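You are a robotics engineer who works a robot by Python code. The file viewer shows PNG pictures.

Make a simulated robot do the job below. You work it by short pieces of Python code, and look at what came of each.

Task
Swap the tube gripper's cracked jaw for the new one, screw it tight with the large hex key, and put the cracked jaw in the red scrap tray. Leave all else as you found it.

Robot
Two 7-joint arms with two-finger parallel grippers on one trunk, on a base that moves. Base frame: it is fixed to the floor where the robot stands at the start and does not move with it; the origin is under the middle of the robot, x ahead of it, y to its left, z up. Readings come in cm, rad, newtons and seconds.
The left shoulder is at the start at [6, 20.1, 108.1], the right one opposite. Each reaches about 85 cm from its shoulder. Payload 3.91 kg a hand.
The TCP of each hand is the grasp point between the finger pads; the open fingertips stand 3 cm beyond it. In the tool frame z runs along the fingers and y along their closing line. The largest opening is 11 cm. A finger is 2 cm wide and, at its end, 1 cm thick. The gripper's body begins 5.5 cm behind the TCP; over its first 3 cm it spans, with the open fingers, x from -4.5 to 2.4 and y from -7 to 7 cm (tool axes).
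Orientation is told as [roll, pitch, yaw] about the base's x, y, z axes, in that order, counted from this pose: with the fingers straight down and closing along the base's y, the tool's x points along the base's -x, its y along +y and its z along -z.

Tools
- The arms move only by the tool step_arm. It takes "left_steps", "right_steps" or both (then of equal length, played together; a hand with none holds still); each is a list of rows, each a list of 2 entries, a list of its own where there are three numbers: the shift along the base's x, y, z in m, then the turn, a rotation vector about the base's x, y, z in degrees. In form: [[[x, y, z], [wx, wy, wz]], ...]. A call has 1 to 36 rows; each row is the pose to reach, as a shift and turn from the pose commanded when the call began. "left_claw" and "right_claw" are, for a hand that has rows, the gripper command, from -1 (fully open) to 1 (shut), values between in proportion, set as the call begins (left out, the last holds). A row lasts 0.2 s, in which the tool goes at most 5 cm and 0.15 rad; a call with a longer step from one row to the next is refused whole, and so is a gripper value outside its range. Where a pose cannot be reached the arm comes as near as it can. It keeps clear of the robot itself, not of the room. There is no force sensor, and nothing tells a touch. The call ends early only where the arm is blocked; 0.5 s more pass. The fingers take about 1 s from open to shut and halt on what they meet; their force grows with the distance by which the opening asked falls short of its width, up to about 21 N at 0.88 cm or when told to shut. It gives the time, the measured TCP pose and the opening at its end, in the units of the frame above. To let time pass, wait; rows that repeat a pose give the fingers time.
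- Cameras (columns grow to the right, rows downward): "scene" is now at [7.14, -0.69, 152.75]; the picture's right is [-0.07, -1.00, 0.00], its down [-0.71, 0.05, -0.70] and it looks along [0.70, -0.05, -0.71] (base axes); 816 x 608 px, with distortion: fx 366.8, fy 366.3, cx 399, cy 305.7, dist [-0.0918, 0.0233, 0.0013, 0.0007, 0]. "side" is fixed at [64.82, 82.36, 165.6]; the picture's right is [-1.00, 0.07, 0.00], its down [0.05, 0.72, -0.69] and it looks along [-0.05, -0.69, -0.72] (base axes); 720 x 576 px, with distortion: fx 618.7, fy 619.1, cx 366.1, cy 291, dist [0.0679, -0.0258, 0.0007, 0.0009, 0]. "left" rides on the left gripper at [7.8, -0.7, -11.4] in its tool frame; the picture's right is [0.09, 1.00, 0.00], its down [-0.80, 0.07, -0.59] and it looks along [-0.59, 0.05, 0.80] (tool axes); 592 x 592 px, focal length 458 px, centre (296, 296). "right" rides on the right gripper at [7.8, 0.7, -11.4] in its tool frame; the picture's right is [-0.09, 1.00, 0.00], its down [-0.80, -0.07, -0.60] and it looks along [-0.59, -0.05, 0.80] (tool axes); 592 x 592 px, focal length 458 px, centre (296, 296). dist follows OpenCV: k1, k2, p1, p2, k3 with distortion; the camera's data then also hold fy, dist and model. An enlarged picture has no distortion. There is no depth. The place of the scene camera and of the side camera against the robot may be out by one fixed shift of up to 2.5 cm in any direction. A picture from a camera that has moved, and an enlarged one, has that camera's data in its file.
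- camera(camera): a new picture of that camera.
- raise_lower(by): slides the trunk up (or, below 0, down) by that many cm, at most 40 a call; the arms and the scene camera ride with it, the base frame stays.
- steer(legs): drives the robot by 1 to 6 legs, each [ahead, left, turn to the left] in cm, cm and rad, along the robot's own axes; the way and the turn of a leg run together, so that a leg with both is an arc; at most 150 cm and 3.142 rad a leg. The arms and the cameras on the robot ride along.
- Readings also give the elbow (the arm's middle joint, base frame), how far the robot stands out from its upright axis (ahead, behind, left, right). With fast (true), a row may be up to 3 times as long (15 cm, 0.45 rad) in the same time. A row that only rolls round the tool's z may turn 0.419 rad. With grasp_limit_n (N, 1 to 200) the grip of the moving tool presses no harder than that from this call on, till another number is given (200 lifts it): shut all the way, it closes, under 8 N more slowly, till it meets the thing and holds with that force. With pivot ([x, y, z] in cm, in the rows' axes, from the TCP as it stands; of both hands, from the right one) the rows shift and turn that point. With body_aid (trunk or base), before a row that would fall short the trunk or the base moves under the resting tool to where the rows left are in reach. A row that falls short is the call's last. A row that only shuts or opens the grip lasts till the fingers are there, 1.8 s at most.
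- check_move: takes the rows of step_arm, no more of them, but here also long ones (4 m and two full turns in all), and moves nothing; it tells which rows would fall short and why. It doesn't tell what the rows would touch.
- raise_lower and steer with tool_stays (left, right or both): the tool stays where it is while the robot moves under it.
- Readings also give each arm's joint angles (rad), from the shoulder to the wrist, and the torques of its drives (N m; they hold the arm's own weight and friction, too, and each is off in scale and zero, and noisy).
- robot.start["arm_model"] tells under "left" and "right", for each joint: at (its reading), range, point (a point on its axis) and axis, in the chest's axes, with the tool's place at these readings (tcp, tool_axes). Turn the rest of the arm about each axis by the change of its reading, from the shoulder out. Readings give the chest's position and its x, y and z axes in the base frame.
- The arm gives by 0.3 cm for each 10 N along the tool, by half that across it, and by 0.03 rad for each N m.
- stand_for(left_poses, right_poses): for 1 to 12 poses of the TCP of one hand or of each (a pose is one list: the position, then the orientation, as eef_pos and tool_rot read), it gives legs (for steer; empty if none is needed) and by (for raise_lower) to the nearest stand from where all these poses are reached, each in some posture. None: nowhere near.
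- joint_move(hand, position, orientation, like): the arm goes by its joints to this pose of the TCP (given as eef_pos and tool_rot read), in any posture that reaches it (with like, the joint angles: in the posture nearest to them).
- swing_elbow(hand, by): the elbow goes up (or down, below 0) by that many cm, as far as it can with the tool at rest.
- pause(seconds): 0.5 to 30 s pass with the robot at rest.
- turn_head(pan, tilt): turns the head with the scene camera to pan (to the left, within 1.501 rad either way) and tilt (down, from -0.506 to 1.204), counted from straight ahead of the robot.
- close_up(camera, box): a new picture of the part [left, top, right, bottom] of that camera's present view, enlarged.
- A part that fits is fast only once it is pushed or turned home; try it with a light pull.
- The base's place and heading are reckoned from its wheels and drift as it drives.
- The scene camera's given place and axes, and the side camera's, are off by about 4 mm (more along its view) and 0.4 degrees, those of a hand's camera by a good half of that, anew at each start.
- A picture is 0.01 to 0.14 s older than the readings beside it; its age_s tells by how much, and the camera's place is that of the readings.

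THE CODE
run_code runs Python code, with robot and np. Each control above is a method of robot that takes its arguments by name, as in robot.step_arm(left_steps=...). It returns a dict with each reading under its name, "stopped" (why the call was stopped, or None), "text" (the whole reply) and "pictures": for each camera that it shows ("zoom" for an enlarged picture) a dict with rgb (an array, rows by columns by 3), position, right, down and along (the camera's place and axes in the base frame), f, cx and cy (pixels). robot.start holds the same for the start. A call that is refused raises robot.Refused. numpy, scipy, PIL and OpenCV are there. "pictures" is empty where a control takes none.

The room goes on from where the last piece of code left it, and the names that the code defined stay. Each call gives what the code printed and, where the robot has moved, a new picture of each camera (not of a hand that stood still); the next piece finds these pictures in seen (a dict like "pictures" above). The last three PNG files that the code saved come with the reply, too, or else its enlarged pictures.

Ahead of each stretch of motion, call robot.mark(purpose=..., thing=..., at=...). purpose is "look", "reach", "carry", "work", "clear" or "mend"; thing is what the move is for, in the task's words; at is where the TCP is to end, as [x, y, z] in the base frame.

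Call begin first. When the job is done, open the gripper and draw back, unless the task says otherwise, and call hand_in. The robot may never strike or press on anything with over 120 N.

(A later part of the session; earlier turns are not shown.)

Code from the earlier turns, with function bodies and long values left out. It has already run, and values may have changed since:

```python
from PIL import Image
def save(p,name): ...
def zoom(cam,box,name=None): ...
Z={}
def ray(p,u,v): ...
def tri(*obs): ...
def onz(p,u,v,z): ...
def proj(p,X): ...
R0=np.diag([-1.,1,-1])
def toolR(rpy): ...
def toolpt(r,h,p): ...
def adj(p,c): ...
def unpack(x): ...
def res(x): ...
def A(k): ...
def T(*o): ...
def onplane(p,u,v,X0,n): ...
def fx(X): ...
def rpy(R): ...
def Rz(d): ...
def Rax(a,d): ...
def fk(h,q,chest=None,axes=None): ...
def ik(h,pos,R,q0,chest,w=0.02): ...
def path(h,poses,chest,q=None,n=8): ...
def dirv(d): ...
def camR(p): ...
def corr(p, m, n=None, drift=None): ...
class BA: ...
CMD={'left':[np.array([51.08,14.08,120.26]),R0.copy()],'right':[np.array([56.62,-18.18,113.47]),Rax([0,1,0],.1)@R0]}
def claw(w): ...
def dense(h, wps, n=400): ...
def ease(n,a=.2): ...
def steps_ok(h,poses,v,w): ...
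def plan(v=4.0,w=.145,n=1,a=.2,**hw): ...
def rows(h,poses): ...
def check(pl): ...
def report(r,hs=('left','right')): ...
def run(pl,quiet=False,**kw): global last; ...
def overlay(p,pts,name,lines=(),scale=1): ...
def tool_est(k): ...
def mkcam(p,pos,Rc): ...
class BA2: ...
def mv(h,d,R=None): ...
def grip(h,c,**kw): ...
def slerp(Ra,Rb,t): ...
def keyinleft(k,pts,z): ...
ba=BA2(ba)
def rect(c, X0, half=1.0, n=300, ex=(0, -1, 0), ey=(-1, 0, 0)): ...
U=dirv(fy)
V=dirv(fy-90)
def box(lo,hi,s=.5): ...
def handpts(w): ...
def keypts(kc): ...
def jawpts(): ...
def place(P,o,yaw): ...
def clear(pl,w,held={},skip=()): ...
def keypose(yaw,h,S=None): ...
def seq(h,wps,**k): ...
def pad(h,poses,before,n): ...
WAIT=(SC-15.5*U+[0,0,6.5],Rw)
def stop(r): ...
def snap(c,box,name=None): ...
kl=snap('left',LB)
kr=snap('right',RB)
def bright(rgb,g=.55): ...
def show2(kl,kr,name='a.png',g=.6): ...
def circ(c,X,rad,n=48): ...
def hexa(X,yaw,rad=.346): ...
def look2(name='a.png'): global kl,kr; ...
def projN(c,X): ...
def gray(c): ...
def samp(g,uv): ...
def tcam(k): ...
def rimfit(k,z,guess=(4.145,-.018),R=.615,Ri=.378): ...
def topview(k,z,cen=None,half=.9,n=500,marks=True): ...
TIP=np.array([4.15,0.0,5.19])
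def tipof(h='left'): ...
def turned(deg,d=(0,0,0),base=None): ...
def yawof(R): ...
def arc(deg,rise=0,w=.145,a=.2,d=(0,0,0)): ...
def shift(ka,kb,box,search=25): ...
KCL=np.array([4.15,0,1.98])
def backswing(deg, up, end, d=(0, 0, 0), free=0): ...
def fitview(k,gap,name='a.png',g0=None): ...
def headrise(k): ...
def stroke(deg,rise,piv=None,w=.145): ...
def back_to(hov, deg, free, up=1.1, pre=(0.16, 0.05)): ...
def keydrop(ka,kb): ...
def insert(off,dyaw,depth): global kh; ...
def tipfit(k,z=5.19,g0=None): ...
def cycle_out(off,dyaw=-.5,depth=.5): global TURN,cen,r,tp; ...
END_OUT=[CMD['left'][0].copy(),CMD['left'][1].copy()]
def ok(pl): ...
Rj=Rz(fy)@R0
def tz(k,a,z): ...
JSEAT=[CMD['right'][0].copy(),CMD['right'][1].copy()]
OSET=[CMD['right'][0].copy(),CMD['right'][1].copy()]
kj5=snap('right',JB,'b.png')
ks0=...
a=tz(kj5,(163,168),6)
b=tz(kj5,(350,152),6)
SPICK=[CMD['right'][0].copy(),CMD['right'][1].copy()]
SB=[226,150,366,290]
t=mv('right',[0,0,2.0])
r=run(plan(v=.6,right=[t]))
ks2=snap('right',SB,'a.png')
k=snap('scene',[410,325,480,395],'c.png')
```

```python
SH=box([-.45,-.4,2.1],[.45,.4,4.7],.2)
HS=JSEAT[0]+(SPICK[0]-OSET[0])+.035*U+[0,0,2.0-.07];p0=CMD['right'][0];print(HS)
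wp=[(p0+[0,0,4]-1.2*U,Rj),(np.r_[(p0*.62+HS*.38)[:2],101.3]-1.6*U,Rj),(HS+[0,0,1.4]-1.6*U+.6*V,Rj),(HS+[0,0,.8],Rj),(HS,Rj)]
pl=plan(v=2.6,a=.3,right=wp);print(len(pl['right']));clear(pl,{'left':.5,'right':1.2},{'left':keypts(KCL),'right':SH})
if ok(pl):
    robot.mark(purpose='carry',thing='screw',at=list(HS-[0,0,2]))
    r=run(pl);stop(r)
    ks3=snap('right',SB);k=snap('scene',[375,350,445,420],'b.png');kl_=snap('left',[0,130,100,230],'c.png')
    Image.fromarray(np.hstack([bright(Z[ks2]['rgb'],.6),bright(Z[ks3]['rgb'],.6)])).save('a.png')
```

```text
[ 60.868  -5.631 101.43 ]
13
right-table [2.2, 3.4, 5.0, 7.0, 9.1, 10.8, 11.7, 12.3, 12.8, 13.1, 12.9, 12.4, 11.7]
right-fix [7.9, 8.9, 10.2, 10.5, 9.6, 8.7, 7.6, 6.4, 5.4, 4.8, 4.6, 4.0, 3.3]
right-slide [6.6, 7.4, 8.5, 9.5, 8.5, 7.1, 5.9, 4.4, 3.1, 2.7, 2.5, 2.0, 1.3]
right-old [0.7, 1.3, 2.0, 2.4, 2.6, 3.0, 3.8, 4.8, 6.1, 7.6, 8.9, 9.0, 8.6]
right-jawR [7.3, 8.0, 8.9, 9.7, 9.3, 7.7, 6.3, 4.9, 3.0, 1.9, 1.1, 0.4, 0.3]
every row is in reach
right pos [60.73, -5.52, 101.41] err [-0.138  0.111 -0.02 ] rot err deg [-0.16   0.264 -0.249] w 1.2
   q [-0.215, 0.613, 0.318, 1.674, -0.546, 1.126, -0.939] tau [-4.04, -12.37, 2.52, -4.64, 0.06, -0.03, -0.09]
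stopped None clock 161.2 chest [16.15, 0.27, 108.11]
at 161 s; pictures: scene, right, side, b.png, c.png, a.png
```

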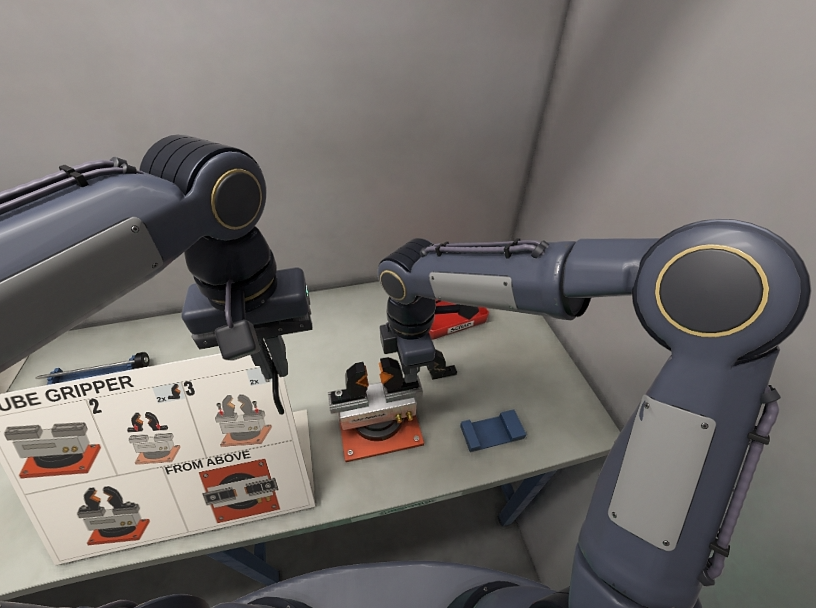

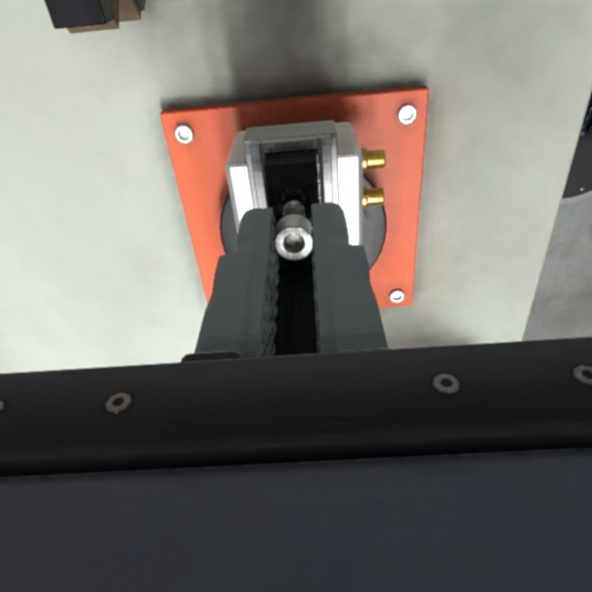

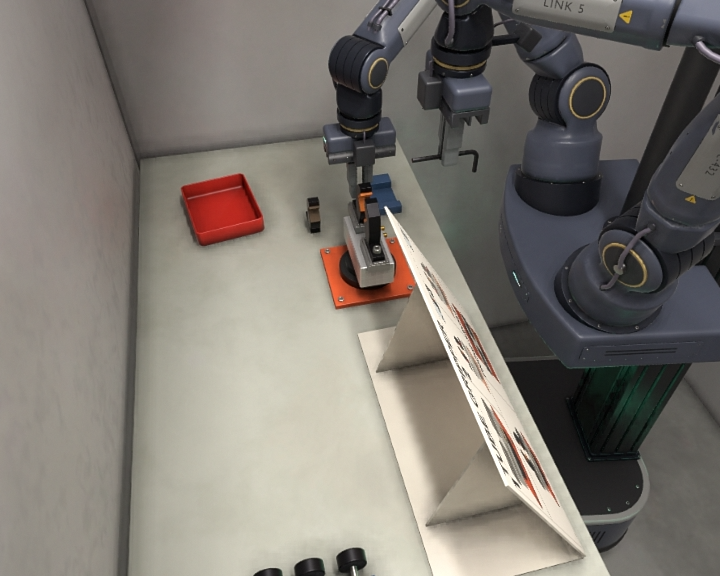

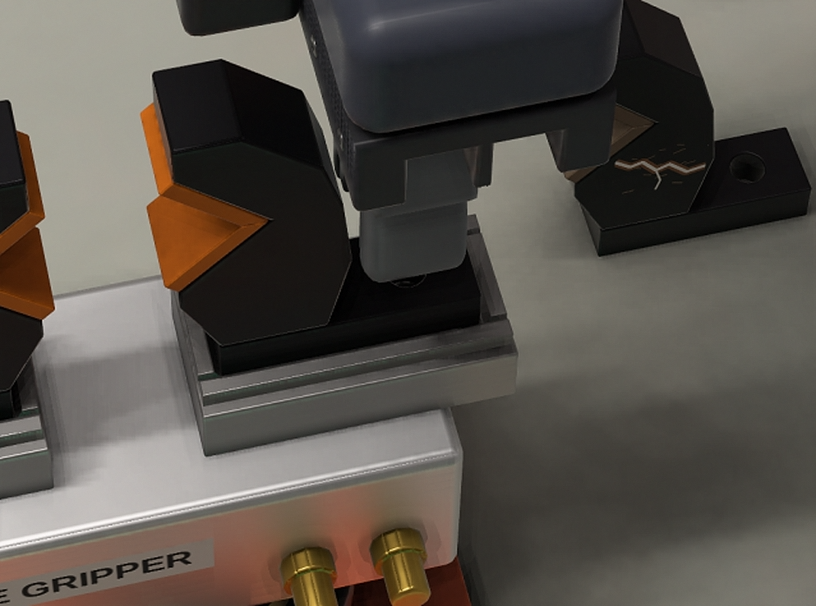

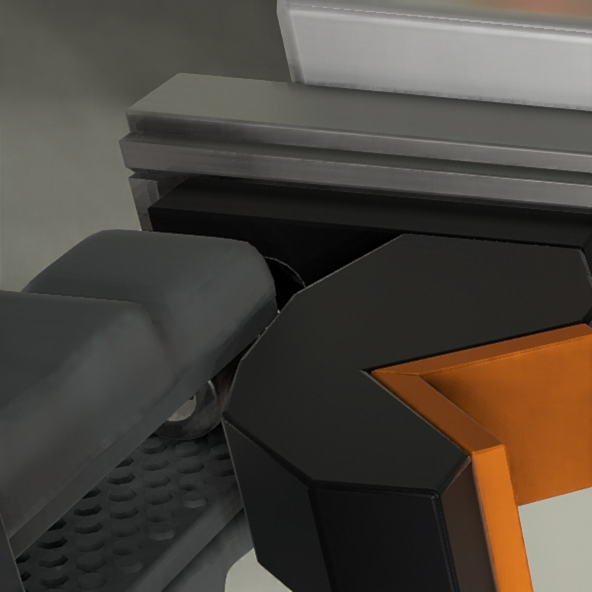

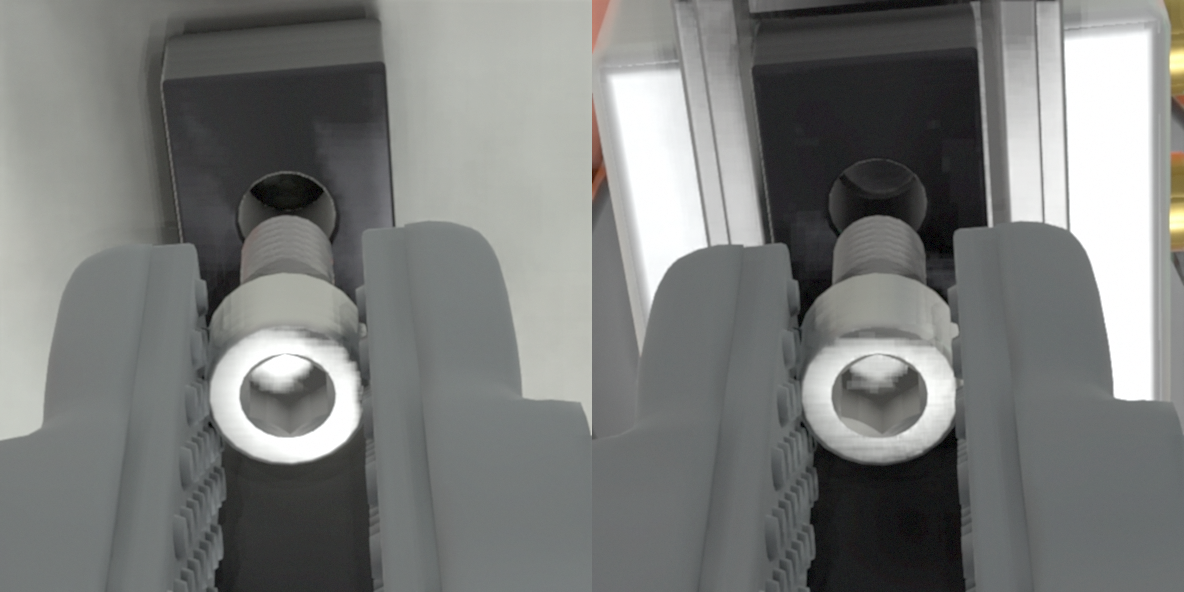

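```python
print(tz(ks2,(288,218),5.45),tz(ks3,(286,205),5.25),'head',tz(ks3,(287,396),2.1))
d=Rj@np.array([.2,-.01,0])
r=run({'right':[mv('right',d*.7+[0,0,-.12]),mv('right',d+[0,0,-.32]),mv('right',d+[0,0,-.5])]});stop(r)
ks4=snap('right',[246,160,346,260]);Image.fromarray(bright(Z[ks4]['rgb'],.55)).resize((1184,1184),Image.BICUBIC).save('a.png')
```

```text
[-0.053 -0.024  5.45 ] [ 0.168 -0.022  5.25 ] head [-0.017 -0.016  2.1  ]
right pos [60.88, -5.88, 101.03] err [-0.032 -0.053  0.1  ] rot err deg [-0.16   0.264 -0.135] w 1.2
   q [-0.206, 0.614, 0.314, 1.682, -0.552, 1.115, -0.946] tau [-3.99, -12.16, 2.5, -5.15, 0.15, -0.06, -0.12]
stopped None clock 162.1 chest [16.15, 0.27, 108.11]
at 162 s; pictures: scene, right, side, a.png
```

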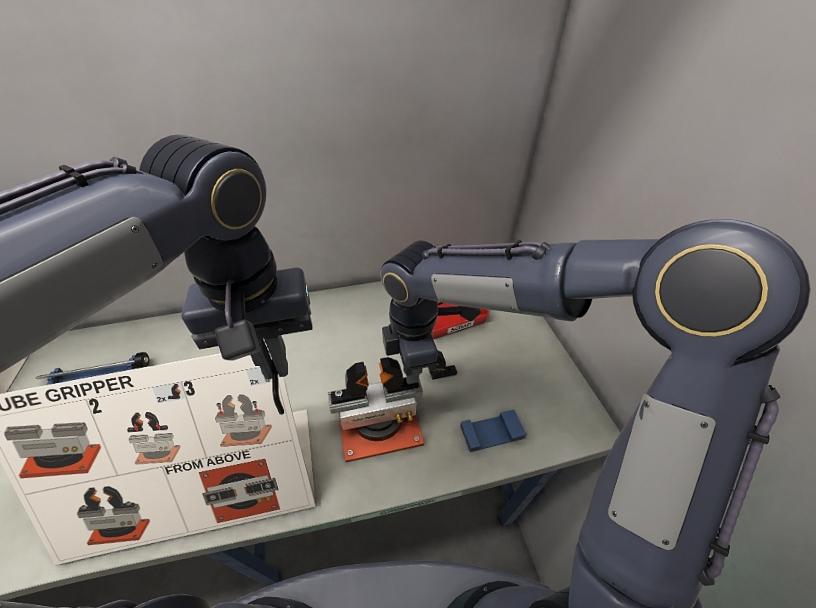

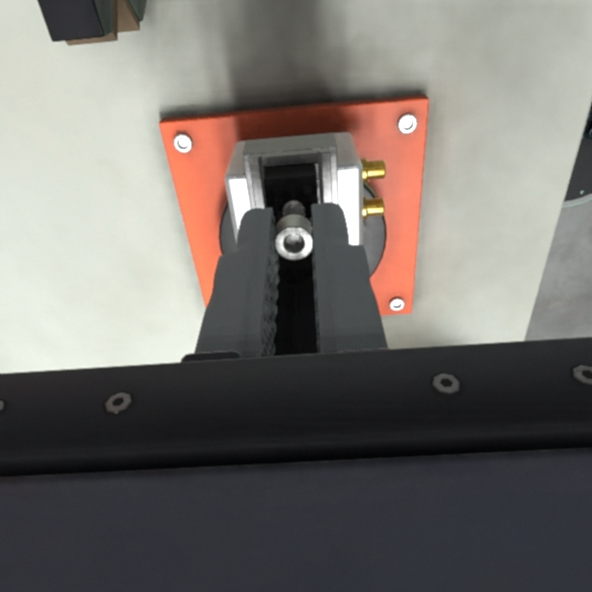

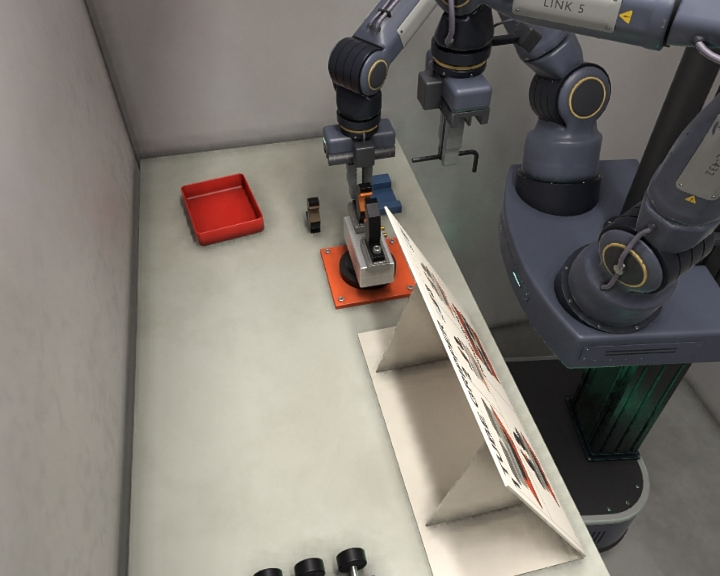

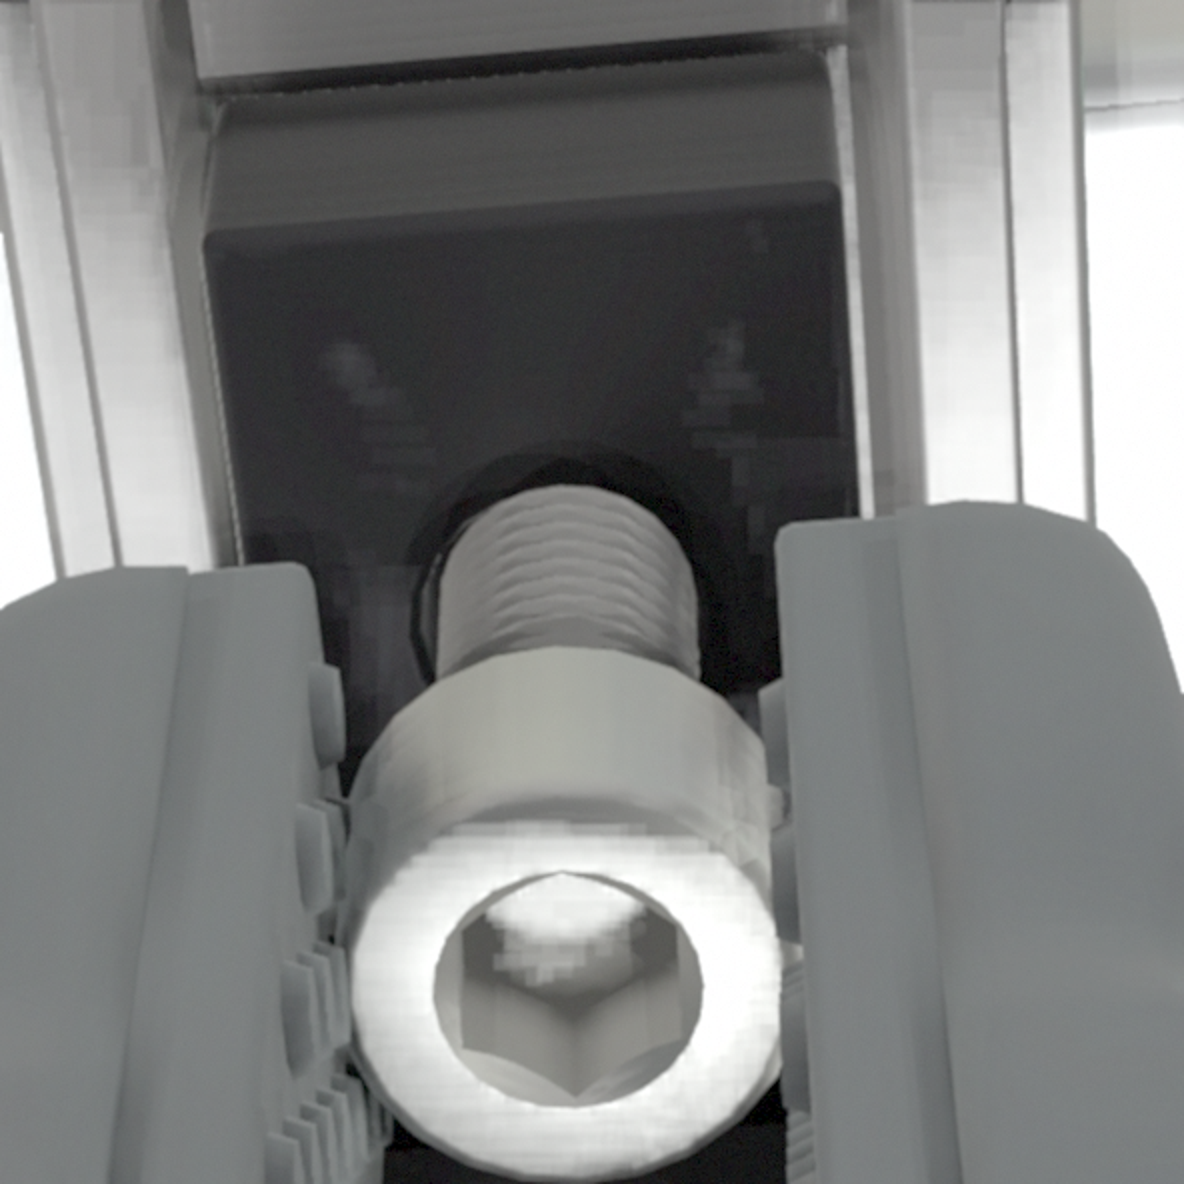

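```python
for k,pp,z in((ks2,[(161,81),(385,63)],5.45),(ks3,[(160,66),(385,49)],5.25),(ks4,[(102,118),(419,92)],4.8)):
    a,b=[tz(k,p,z) for p in pp];print(a,b,(a+b)/2,np.linalg.norm(a-b))
print(tz(ks4,(282,242.5),4.55),tz(ks4,(219.5,305),4.55),tz(ks4,(348.5,305),4.55),tz(ks4,(212,305),4.8))
```

```text
[ 1.353 -1.033  5.45 ] [1.347 0.961 5.45 ] [ 1.35  -0.036  5.45 ] 1.993580384692273
[ 1.564 -1.003  5.25 ] [1.547 0.965 5.25 ] [ 1.555 -0.019  5.25 ] 1.9685628664994976
[ 1.196 -1.047  4.8  ] [1.195 0.919 4.8  ] [ 1.195 -0.064  4.8  ] 1.9654881855637911
[0.387 0.001 4.55 ] [-0.007 -0.434  4.55 ] [-0.077  0.385  4.55 ] [-0.124 -0.5    4.8  ]
at 162 s; pictures: none, as the robot has not moved
```

```python
d=Rj@np.array([-.13,-.035,0])
r=run({'right':[mv('right',d+[0,0,-.03]),mv('right',d+[0,0,-.08])]});stop(r)
ks5=snap('right',[246,160,346,260]);Image.fromarray(bright(Z[ks5]['rgb'],.55)).resize((1184,1184),Image.BICUBIC).save('a.png')
s,v=shift(ks4,ks5,(30,20,480,140),40);print(s,v)
a,b=[tz(ks5,np.array(p)+s,4.75) for p in [(102,118),(419,92)]];print((a+b)/2)
```

```text
right pos [60.89, -5.7, 100.96] err [-0.034 -0.007  0.11 ] rot err deg [-0.16   0.264 -0.249] w 1.2
   q [-0.209, 0.618, 0.314, 1.679, -0.552, 1.114, -0.941] tau [-4.79, -12.08, 2.45, -4.89, 0.07, -0.06, -0.06]
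stopped None clock 162.7 chest [16.15, 0.27, 108.11]
[  8.127 -20.   ] 0.97
[ 1.339 -0.     4.75 ]
at 163 s; pictures: scene, side, a.png
```

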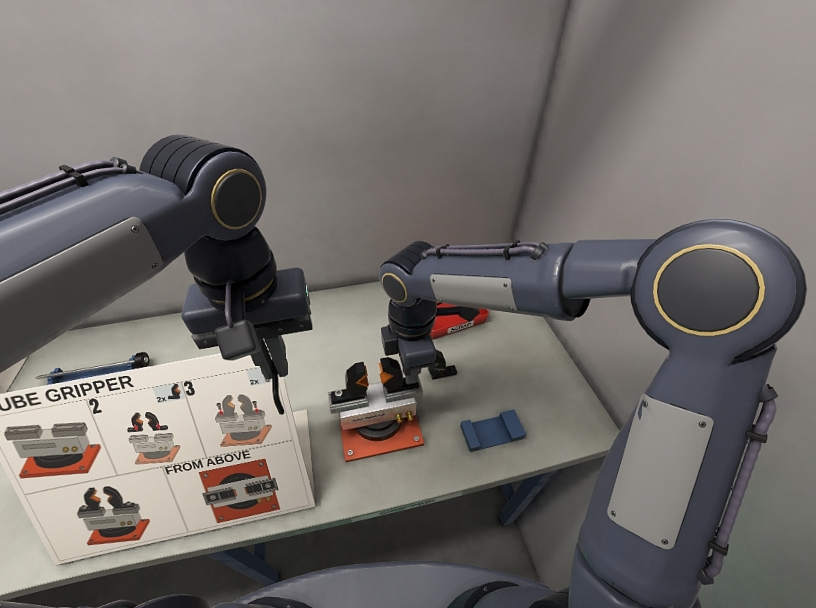

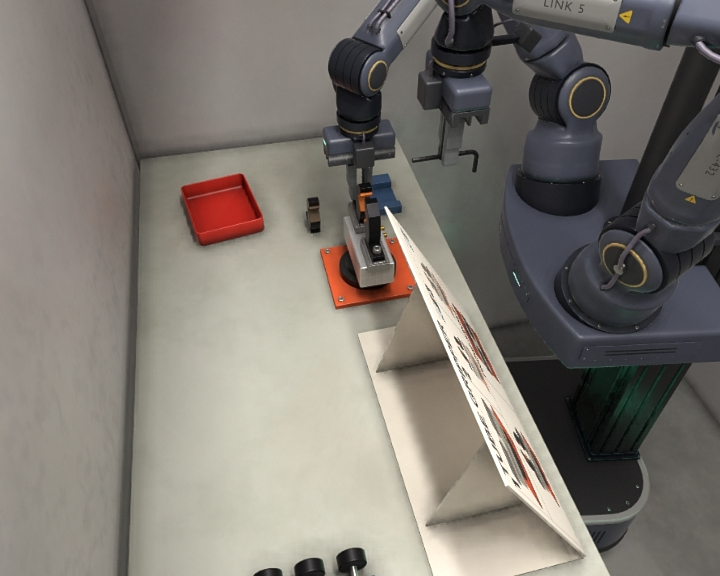

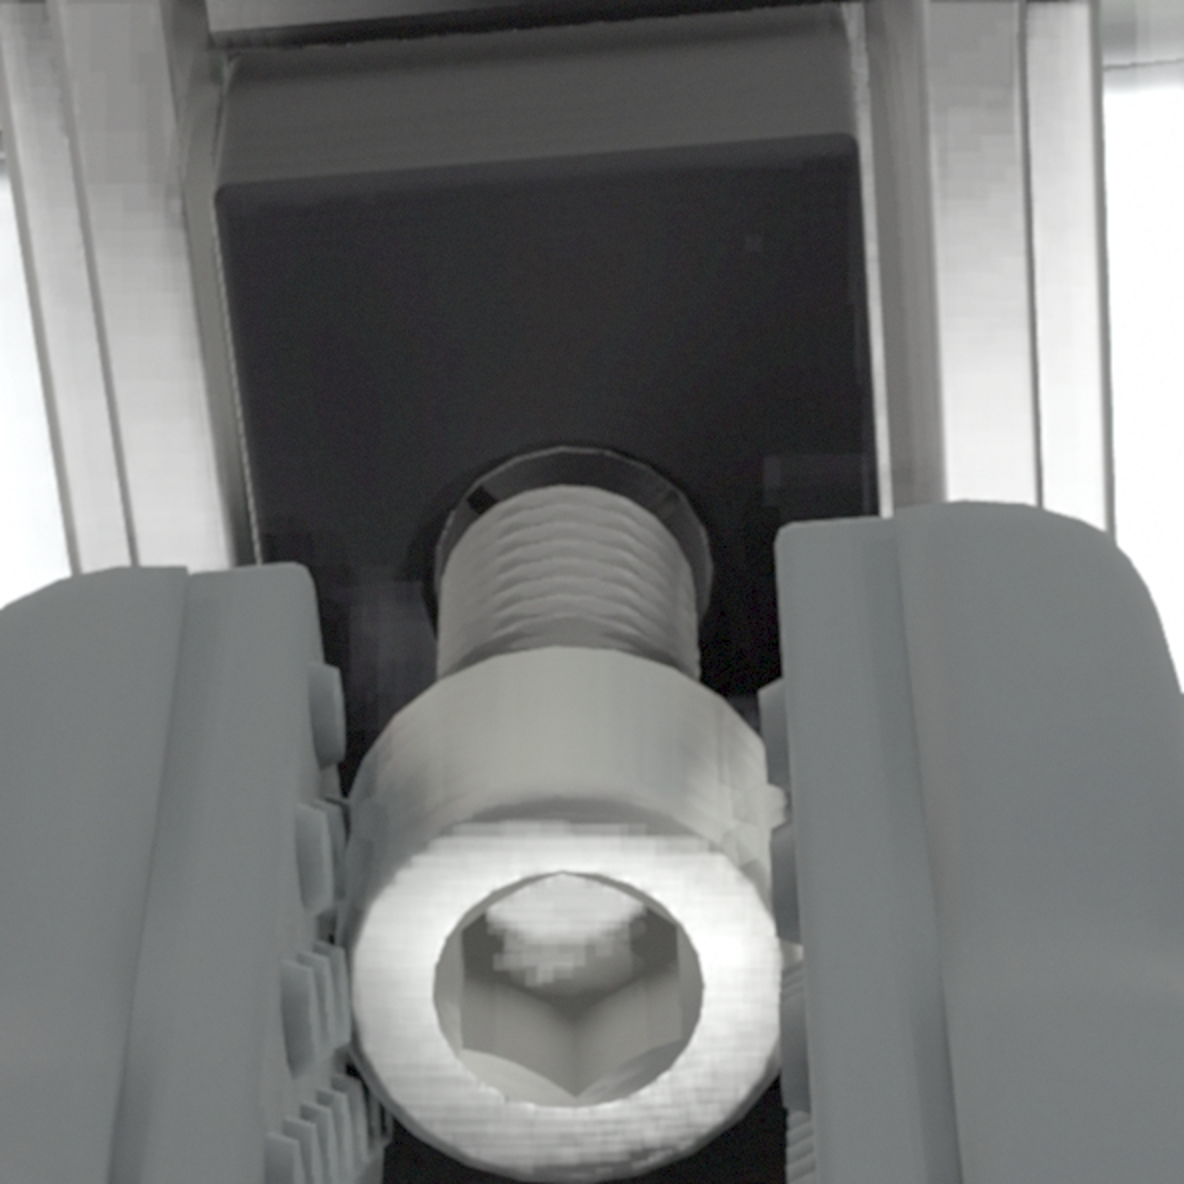

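```python
d=Rj@np.array([0,.015,0])
r=run({'right':[mv('right',d+[0,0,-z]) for z in (.15,.3,.42)]});stop(r)
ks6=snap('right',[246,160,346,260],'b.png')
ez=r['right_eef_pos'][2]-CMD['right'][0][2];s,v=shift(ks5,ks6,(60,60,460,140),60);s2,v2=shift(ks5,ks6,(200,400,370,570),30);print(ez,s,v,s2,v2)
if ez<.25 and s[1]>15 and np.abs(s2).max()<4:
    r=run({'right':[mv('right',[0,0,-z]) for z in (.3,.6,.8,.9)]});stop(r)
    ks7=snap('right',[246,160,346,260],'a.png');k=snap('scene',[375,350,445,420],'c.png')
```

```text
right pos [60.72, -5.8, 100.55] err [-0.19  -0.105  0.12 ] rot err deg [-0.16   0.264 -0.249] w 1.2
   q [-0.208, 0.623, 0.311, 1.688, -0.557, 1.1, -0.937] tau [-4.28, -12.93, 2.39, -4.52, 0.09, -0.03, -0.09]
stopped None clock 163.6 chest [16.15, 0.27, 108.11]
0.11999999999999034 [-2.994 29.762] 0.96 [-0.012 -1.246] 0.78
right pos [60.85, -5.66, 99.79] err [-0.06   0.035  0.26 ] rot err deg [-0.16   0.264 -0.249] w 1.2
   q [-0.208, 0.637, 0.305, 1.696, -0.565, 1.08, -0.93] tau [-4.34, -12.42, 2.38, -4.44, 0.06, -0.06, -0.05]
stopped None clock 164.5 chest [16.15, 0.27, 108.11]
at 165 s; pictures: scene, right, side, b.png, a.png, c.png
```

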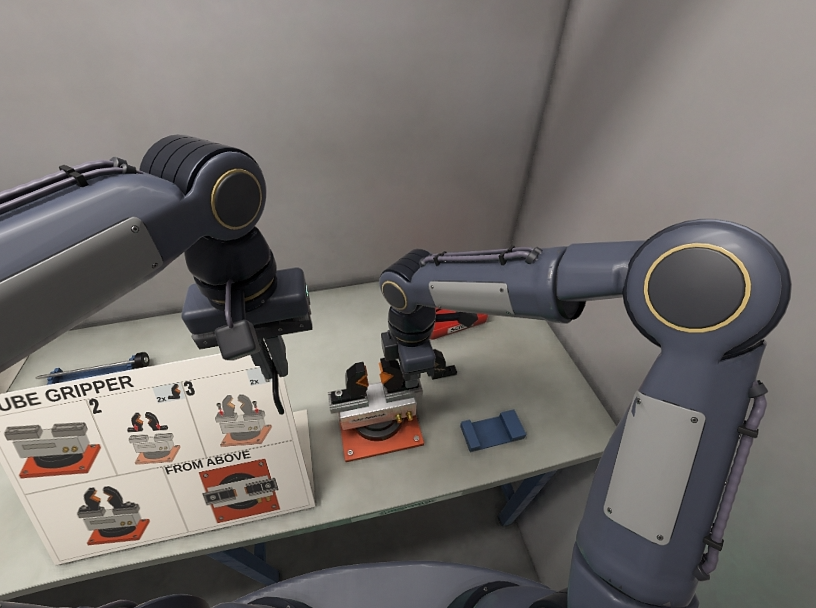

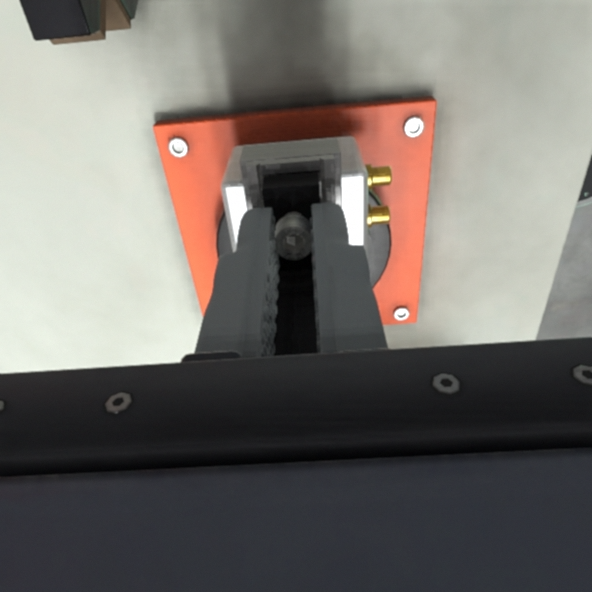

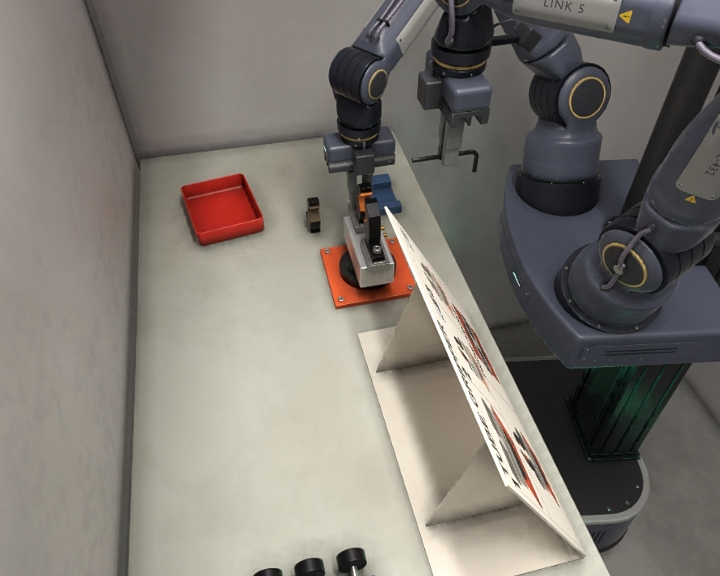

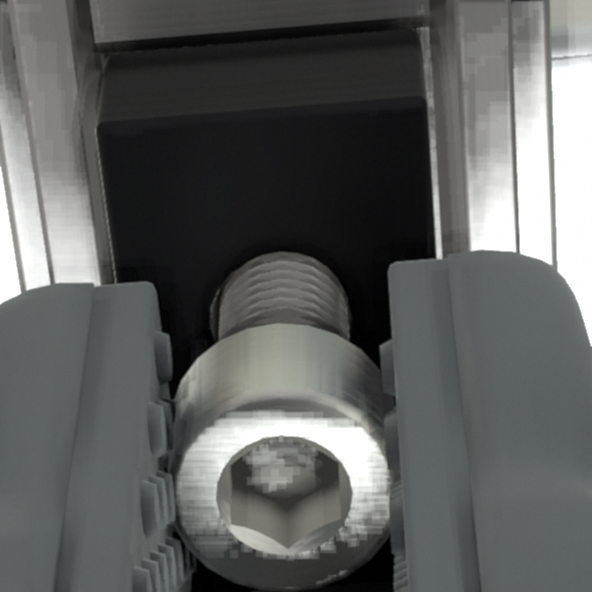

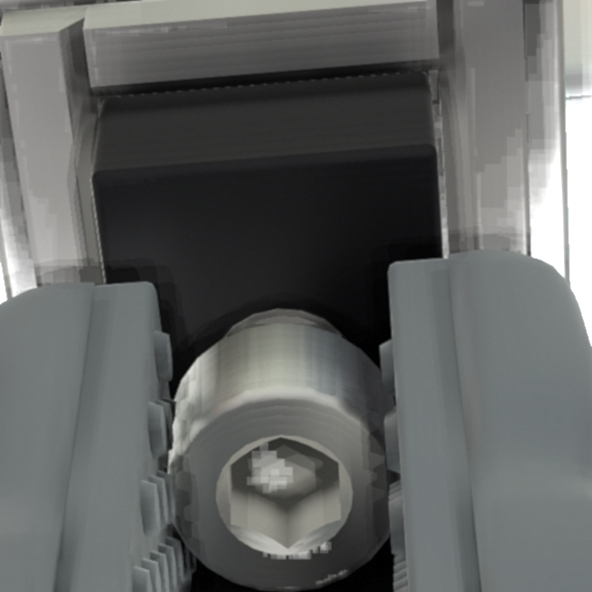

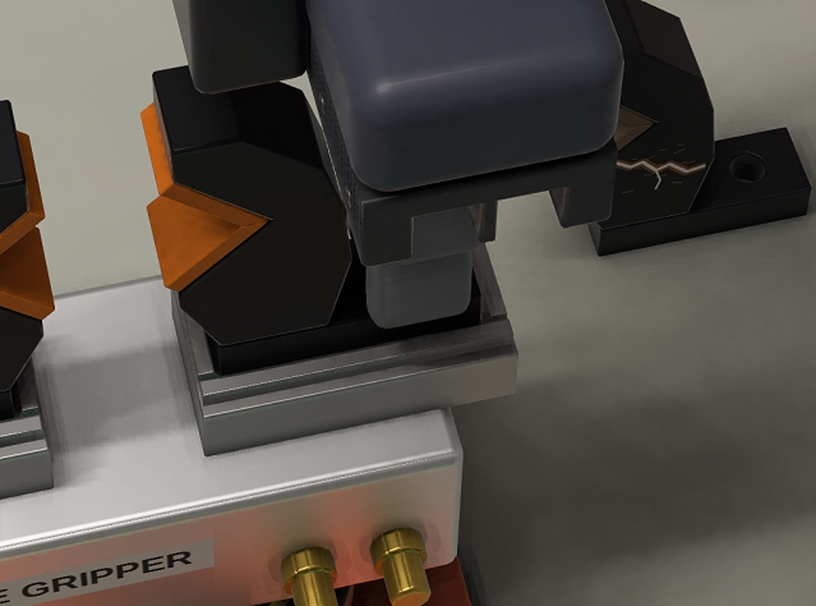

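```python
robot.mark(purpose='clear',thing='screw',at=list(CMD['right'][0]))
t=mv('right',[0,0,-.08]);r=run({'right':[t]*4},right_claw=claw(4.5));stop(r)
k=snap('right',[246,160,346,260],'b.png')
p0=CMD['right'][0]
sr=seq('right',[(p0+[0,0,2.5]-1.5*U,Rj),(p0+[0,0,4]-8*U,slerp(Rj,WAIT[1],.4)),WAIT],v=3)
TE=END_OUT[0]+END_OUT[1]@TIP;print(TE)
def kp(yaw,T): R=Rz(yaw)@R0;return np.array(T)-R@TIP,R
H1=kp(39,TE+[0,0,1.2])
sl=seq('left',[(np.array([58.,1,116.5]),Rz(26)@R0),kp(38,TE+[0,0,8]),kp(39,TE+[0,0,3]),H1],v=3.2,a=.25)
n=max(len(sl)+3,len(sr));pl={'left':pad('left',sl,3,n),'right':pad('right',sr,0,n)};print(n,len(sl),len(sr))
clear(pl,{'left':.5,'right':4.5},{'left':keypts(KCL)})
if abs(r['right_width']-4.5)<.3 and ok(pl):
    robot.mark(purpose='carry',thing='large hex key',at=list(H1[0]))
    r=run(pl);stop(r);look2();print(headrise(kr))
```

```text
right pos [60.75, -5.64, 99.64] err [-0.16   0.055  0.19 ] rot err deg [-0.17   0.32  -0.249] w 4.47
   q [-0.208, 0.639, 0.304, 1.696, -0.565, 1.079, -0.93] tau [-4.51, -12.51, 2.48, -4.74, 0.12, 0.03, -0.09]
stopped None clock 165.9 chest [16.15, 0.27, 108.11]
[60.97 -5.7  97.29]
17 14 8
left-slide [25.0, 25.0, 25.0, 24.6, 23.6, 21.9, 20.1, 18.4, 16.9, 15.5, 13.9, 12.1, 10.1, 7.7, 5.3, 3.8, 3.0]
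left-jawR [19.0, 19.0, 19.0, 18.4, 17.2, 15.5, 13.6, 11.7, 9.8, 8.1, 6.2, 4.7, 3.7, 2.0, 1.2, 1.0, 0.9]
right-slide [2.3, 3.9, 5.0, 6.7, 8.3, 10.1, 11.8, 12.6, 12.6, 12.6, 12.6, 12.6, 12.6, 12.6, 12.6, 12.6, 12.6]
right-jawR [1.5, 2.8, 4.6, 6.6, 8.4, 10.2, 12.0, 12.9, 12.9, 12.9, 12.9, 12.9, 12.9, 12.9, 12.9, 12.9, 12.9]
every row is in reach
left pos [64.15, -3.07, 103.88] err [-0.045  0.018  0.2  ] rot err deg [ 0.223  0.18  -0.211] w 0.52
   q [-0.846, 0.826, -0.447, 1.349, 0.019, 1.196, 1.171] tau [-4.7, -14.59, -0.1, -6.16, 0.0, 0.03, -0.04]
right pos [63.26, -21.07, 103.65] err [-0.188 -0.052  0.165] rot err deg [-0.05   0.092 -0.192] w 4.47
   q [0.449, 0.499, 0.443, 1.562, -0.047, 1.213, -1.747] tau [-4.09, -13.95, 3.26, -4.55, 0.71, 0.04, -0.07]
stopped None clock 170.5 chest [16.24, 0.05, 108.01]
(0.482, array([ 5.7, 40.2], dtype=float32), 0.96, 0.87)
at 171 s; pictures: scene, right, left, side, b.png, a.png
```

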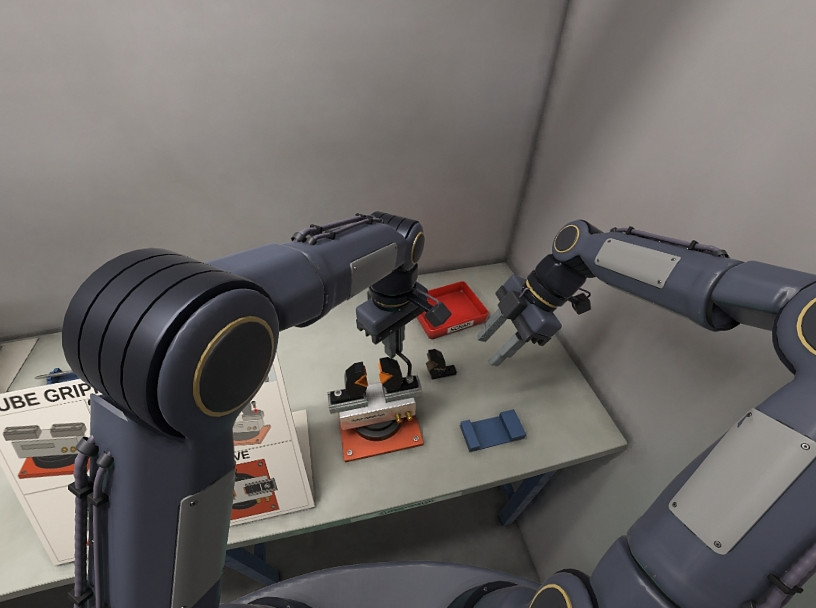

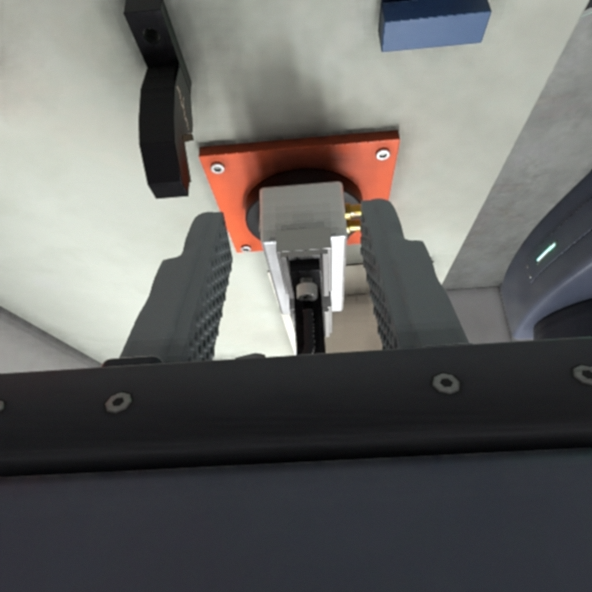

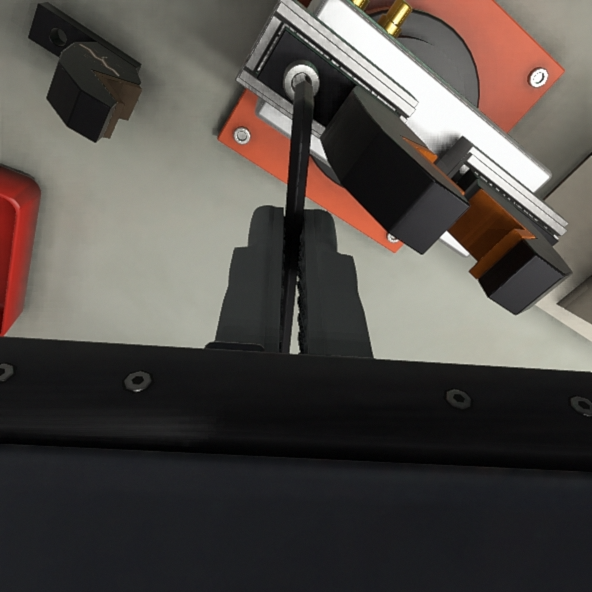

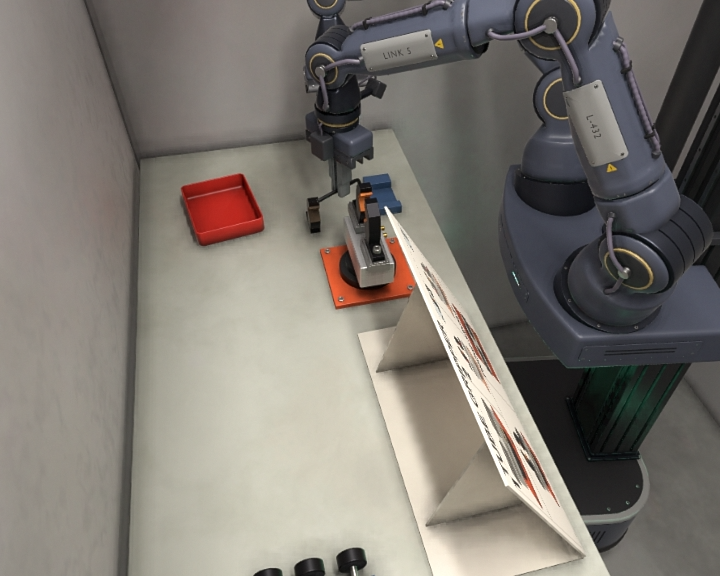

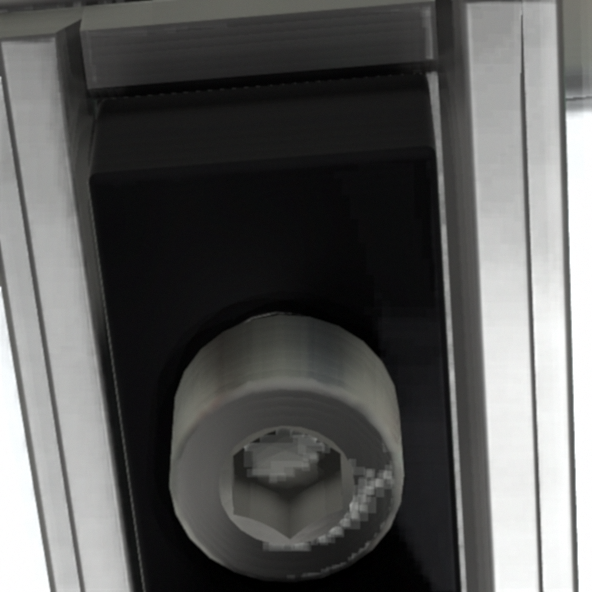

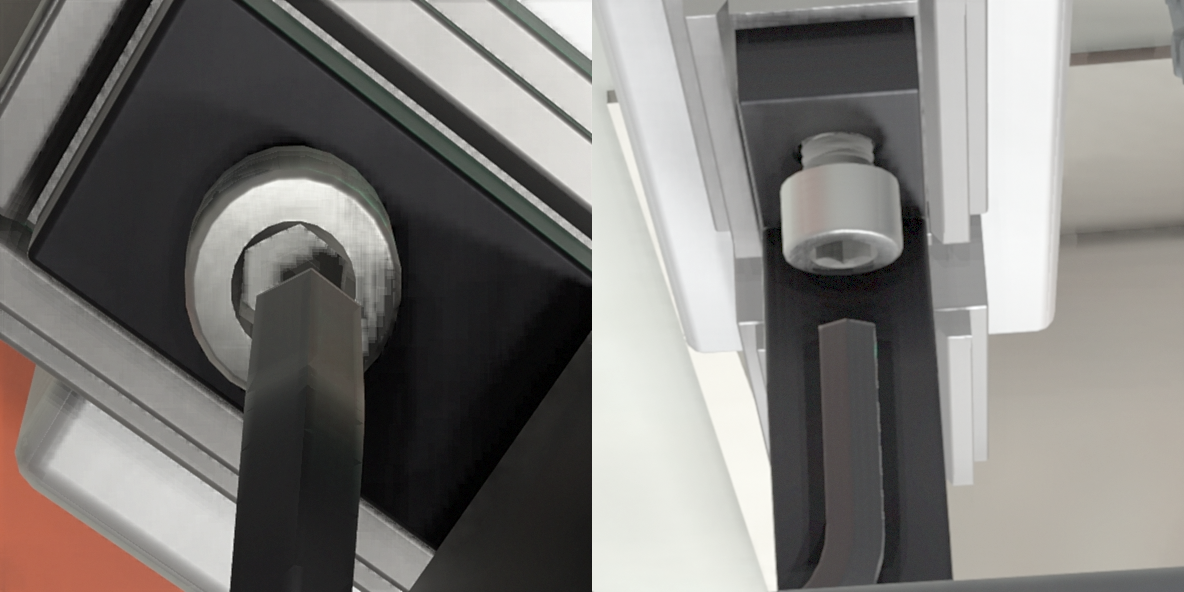

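```python
KRN=kr
cen,tp=fitview(kl,.92,'b.png')
d=CMD['left'][1]@np.r_[cen-tp,0]
robot.mark(purpose='work',thing='large hex key into the screw',at=list(CMD['left'][0]+d-[0,0,1.3]))
r=run({'left':[turned(-1,d*.7+[0,0,-.3]),turned(-2,d+[0,0,-.6]),turned(-2,d+[0,0,-.8])]});stop(r);look2()
cen,tp=fitview(kl,.12)
```

```text
rim [4.217 0.006] 78 tip [4.19 0.06] 6.6 offset [ 0.027 -0.054]
left pos [64.38, -3.35, 103.04] err [ 0.083 -0.089  0.16 ] rot err deg [0.17  0.345 0.242] w 0.52
   q [-0.838, 0.843, -0.436, 1.349, 0.017, 1.18, 1.148] tau [-4.49, -14.12, 0.07, -6.7, 0.07, -0.03, 0.02]
stopped None clock 171.4 chest [16.24, 0.04, 108.01]
rim [4.145 0.15 ] 73 tip [4.19 0.05] 6.5 offset [-0.045  0.1  ]
at 171 s; pictures: scene, left, side, b.png, a.png
```

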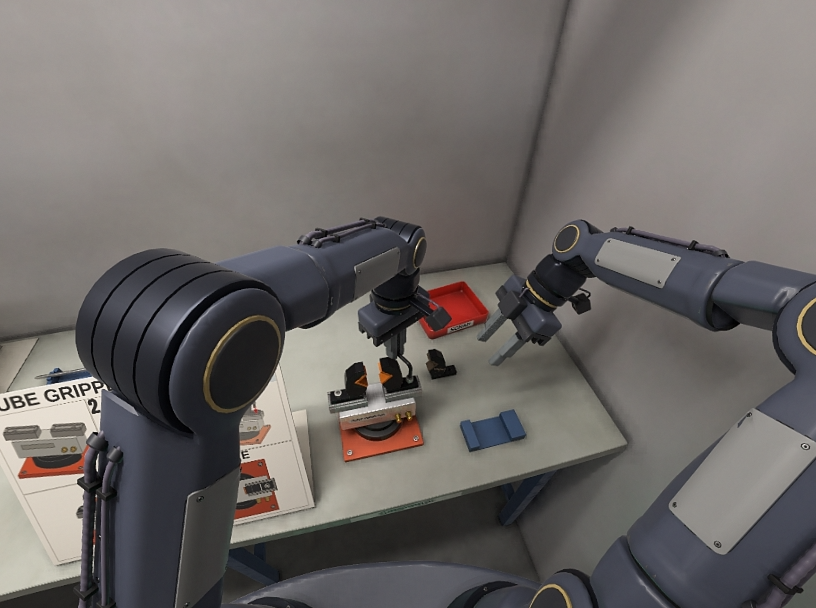

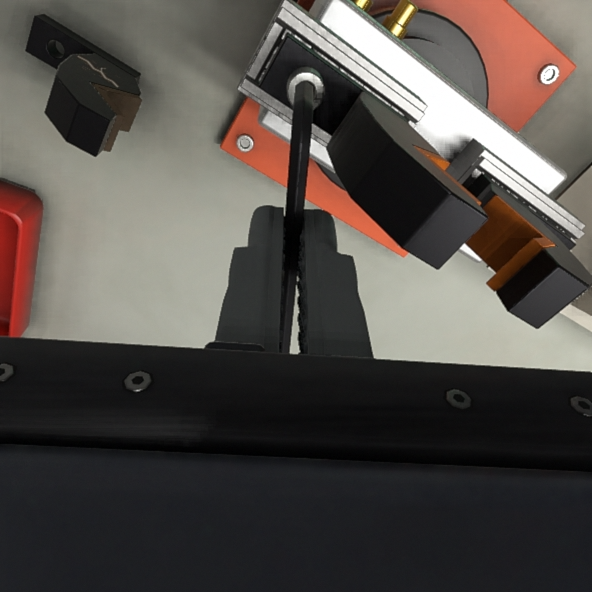

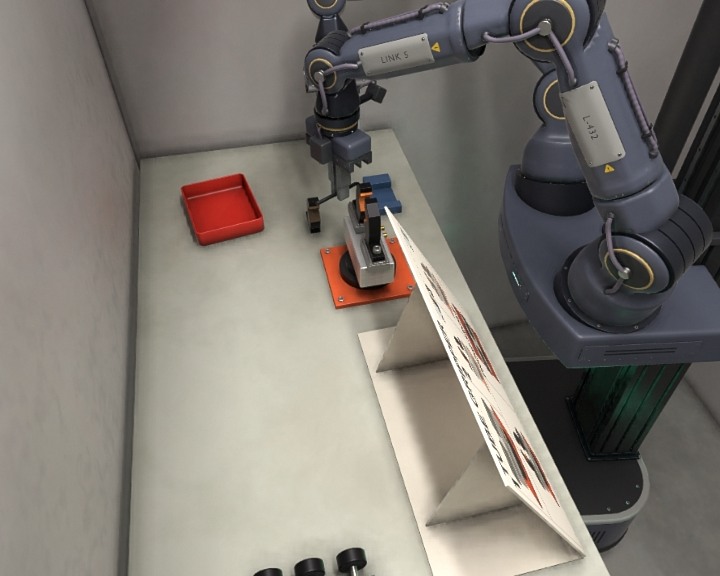

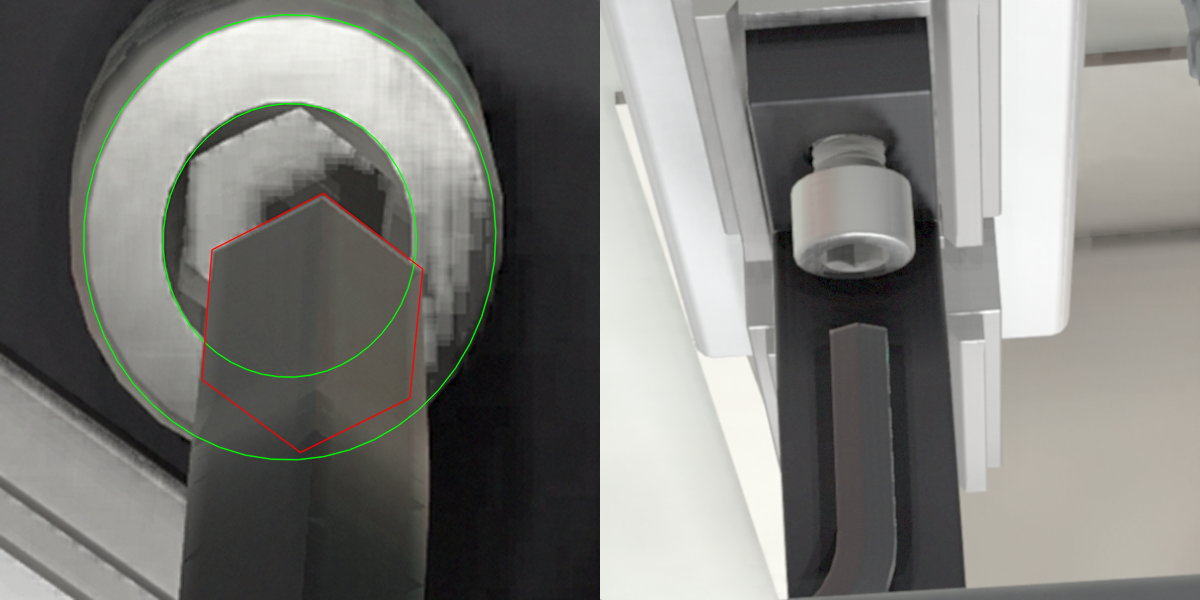

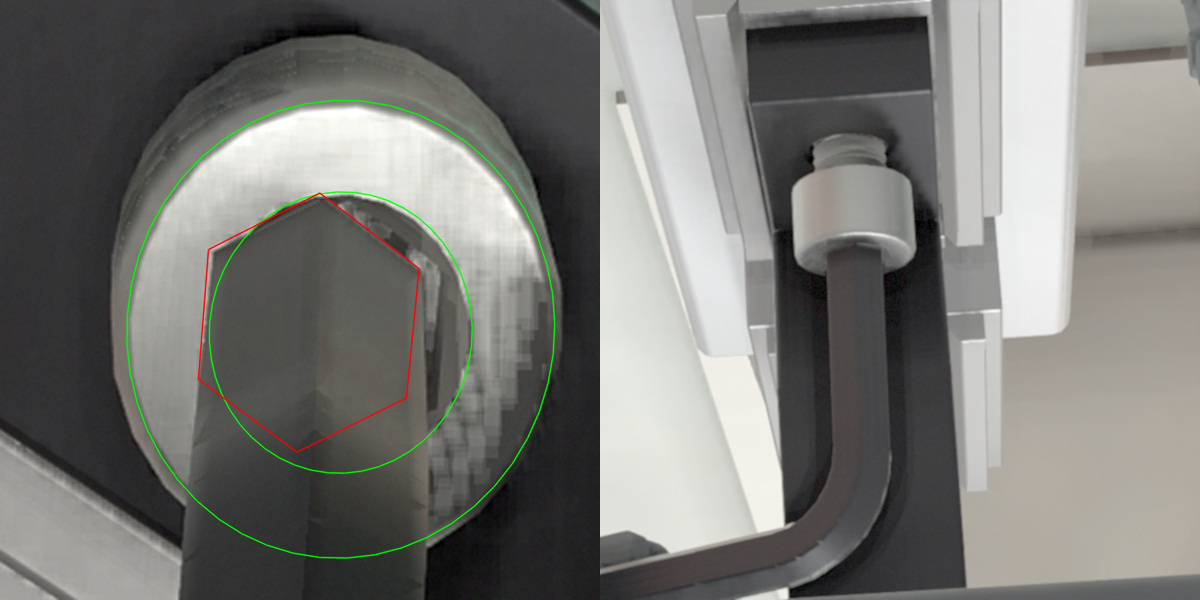

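```python
d=CMD['left'][1]@np.array([-.035,.085,0])
r=run({'left':[turned(0,d),turned(0,d)]});stop(r);look2()
cen,tp=fitview(kl,.06)
```

```text
left pos [64.28, -3.37, 103.03] err [ 0.006 -0.198  0.15 ] rot err deg [0.24  0.253 0.242] w 0.52
   q [-0.836, 0.84, -0.438, 1.351, 0.017, 1.18, 1.147] tau [-4.77, -14.62, 0.11, -6.31, 0.02, -0.02, -0.02]
stopped None clock 171.9 chest [16.24, 0.05, 108.01]
rim [4.235 0.096] 76 tip [4.215 0.005] 6.5 offset [0.02  0.091]
at 172 s; pictures: scene, side, a.png
```

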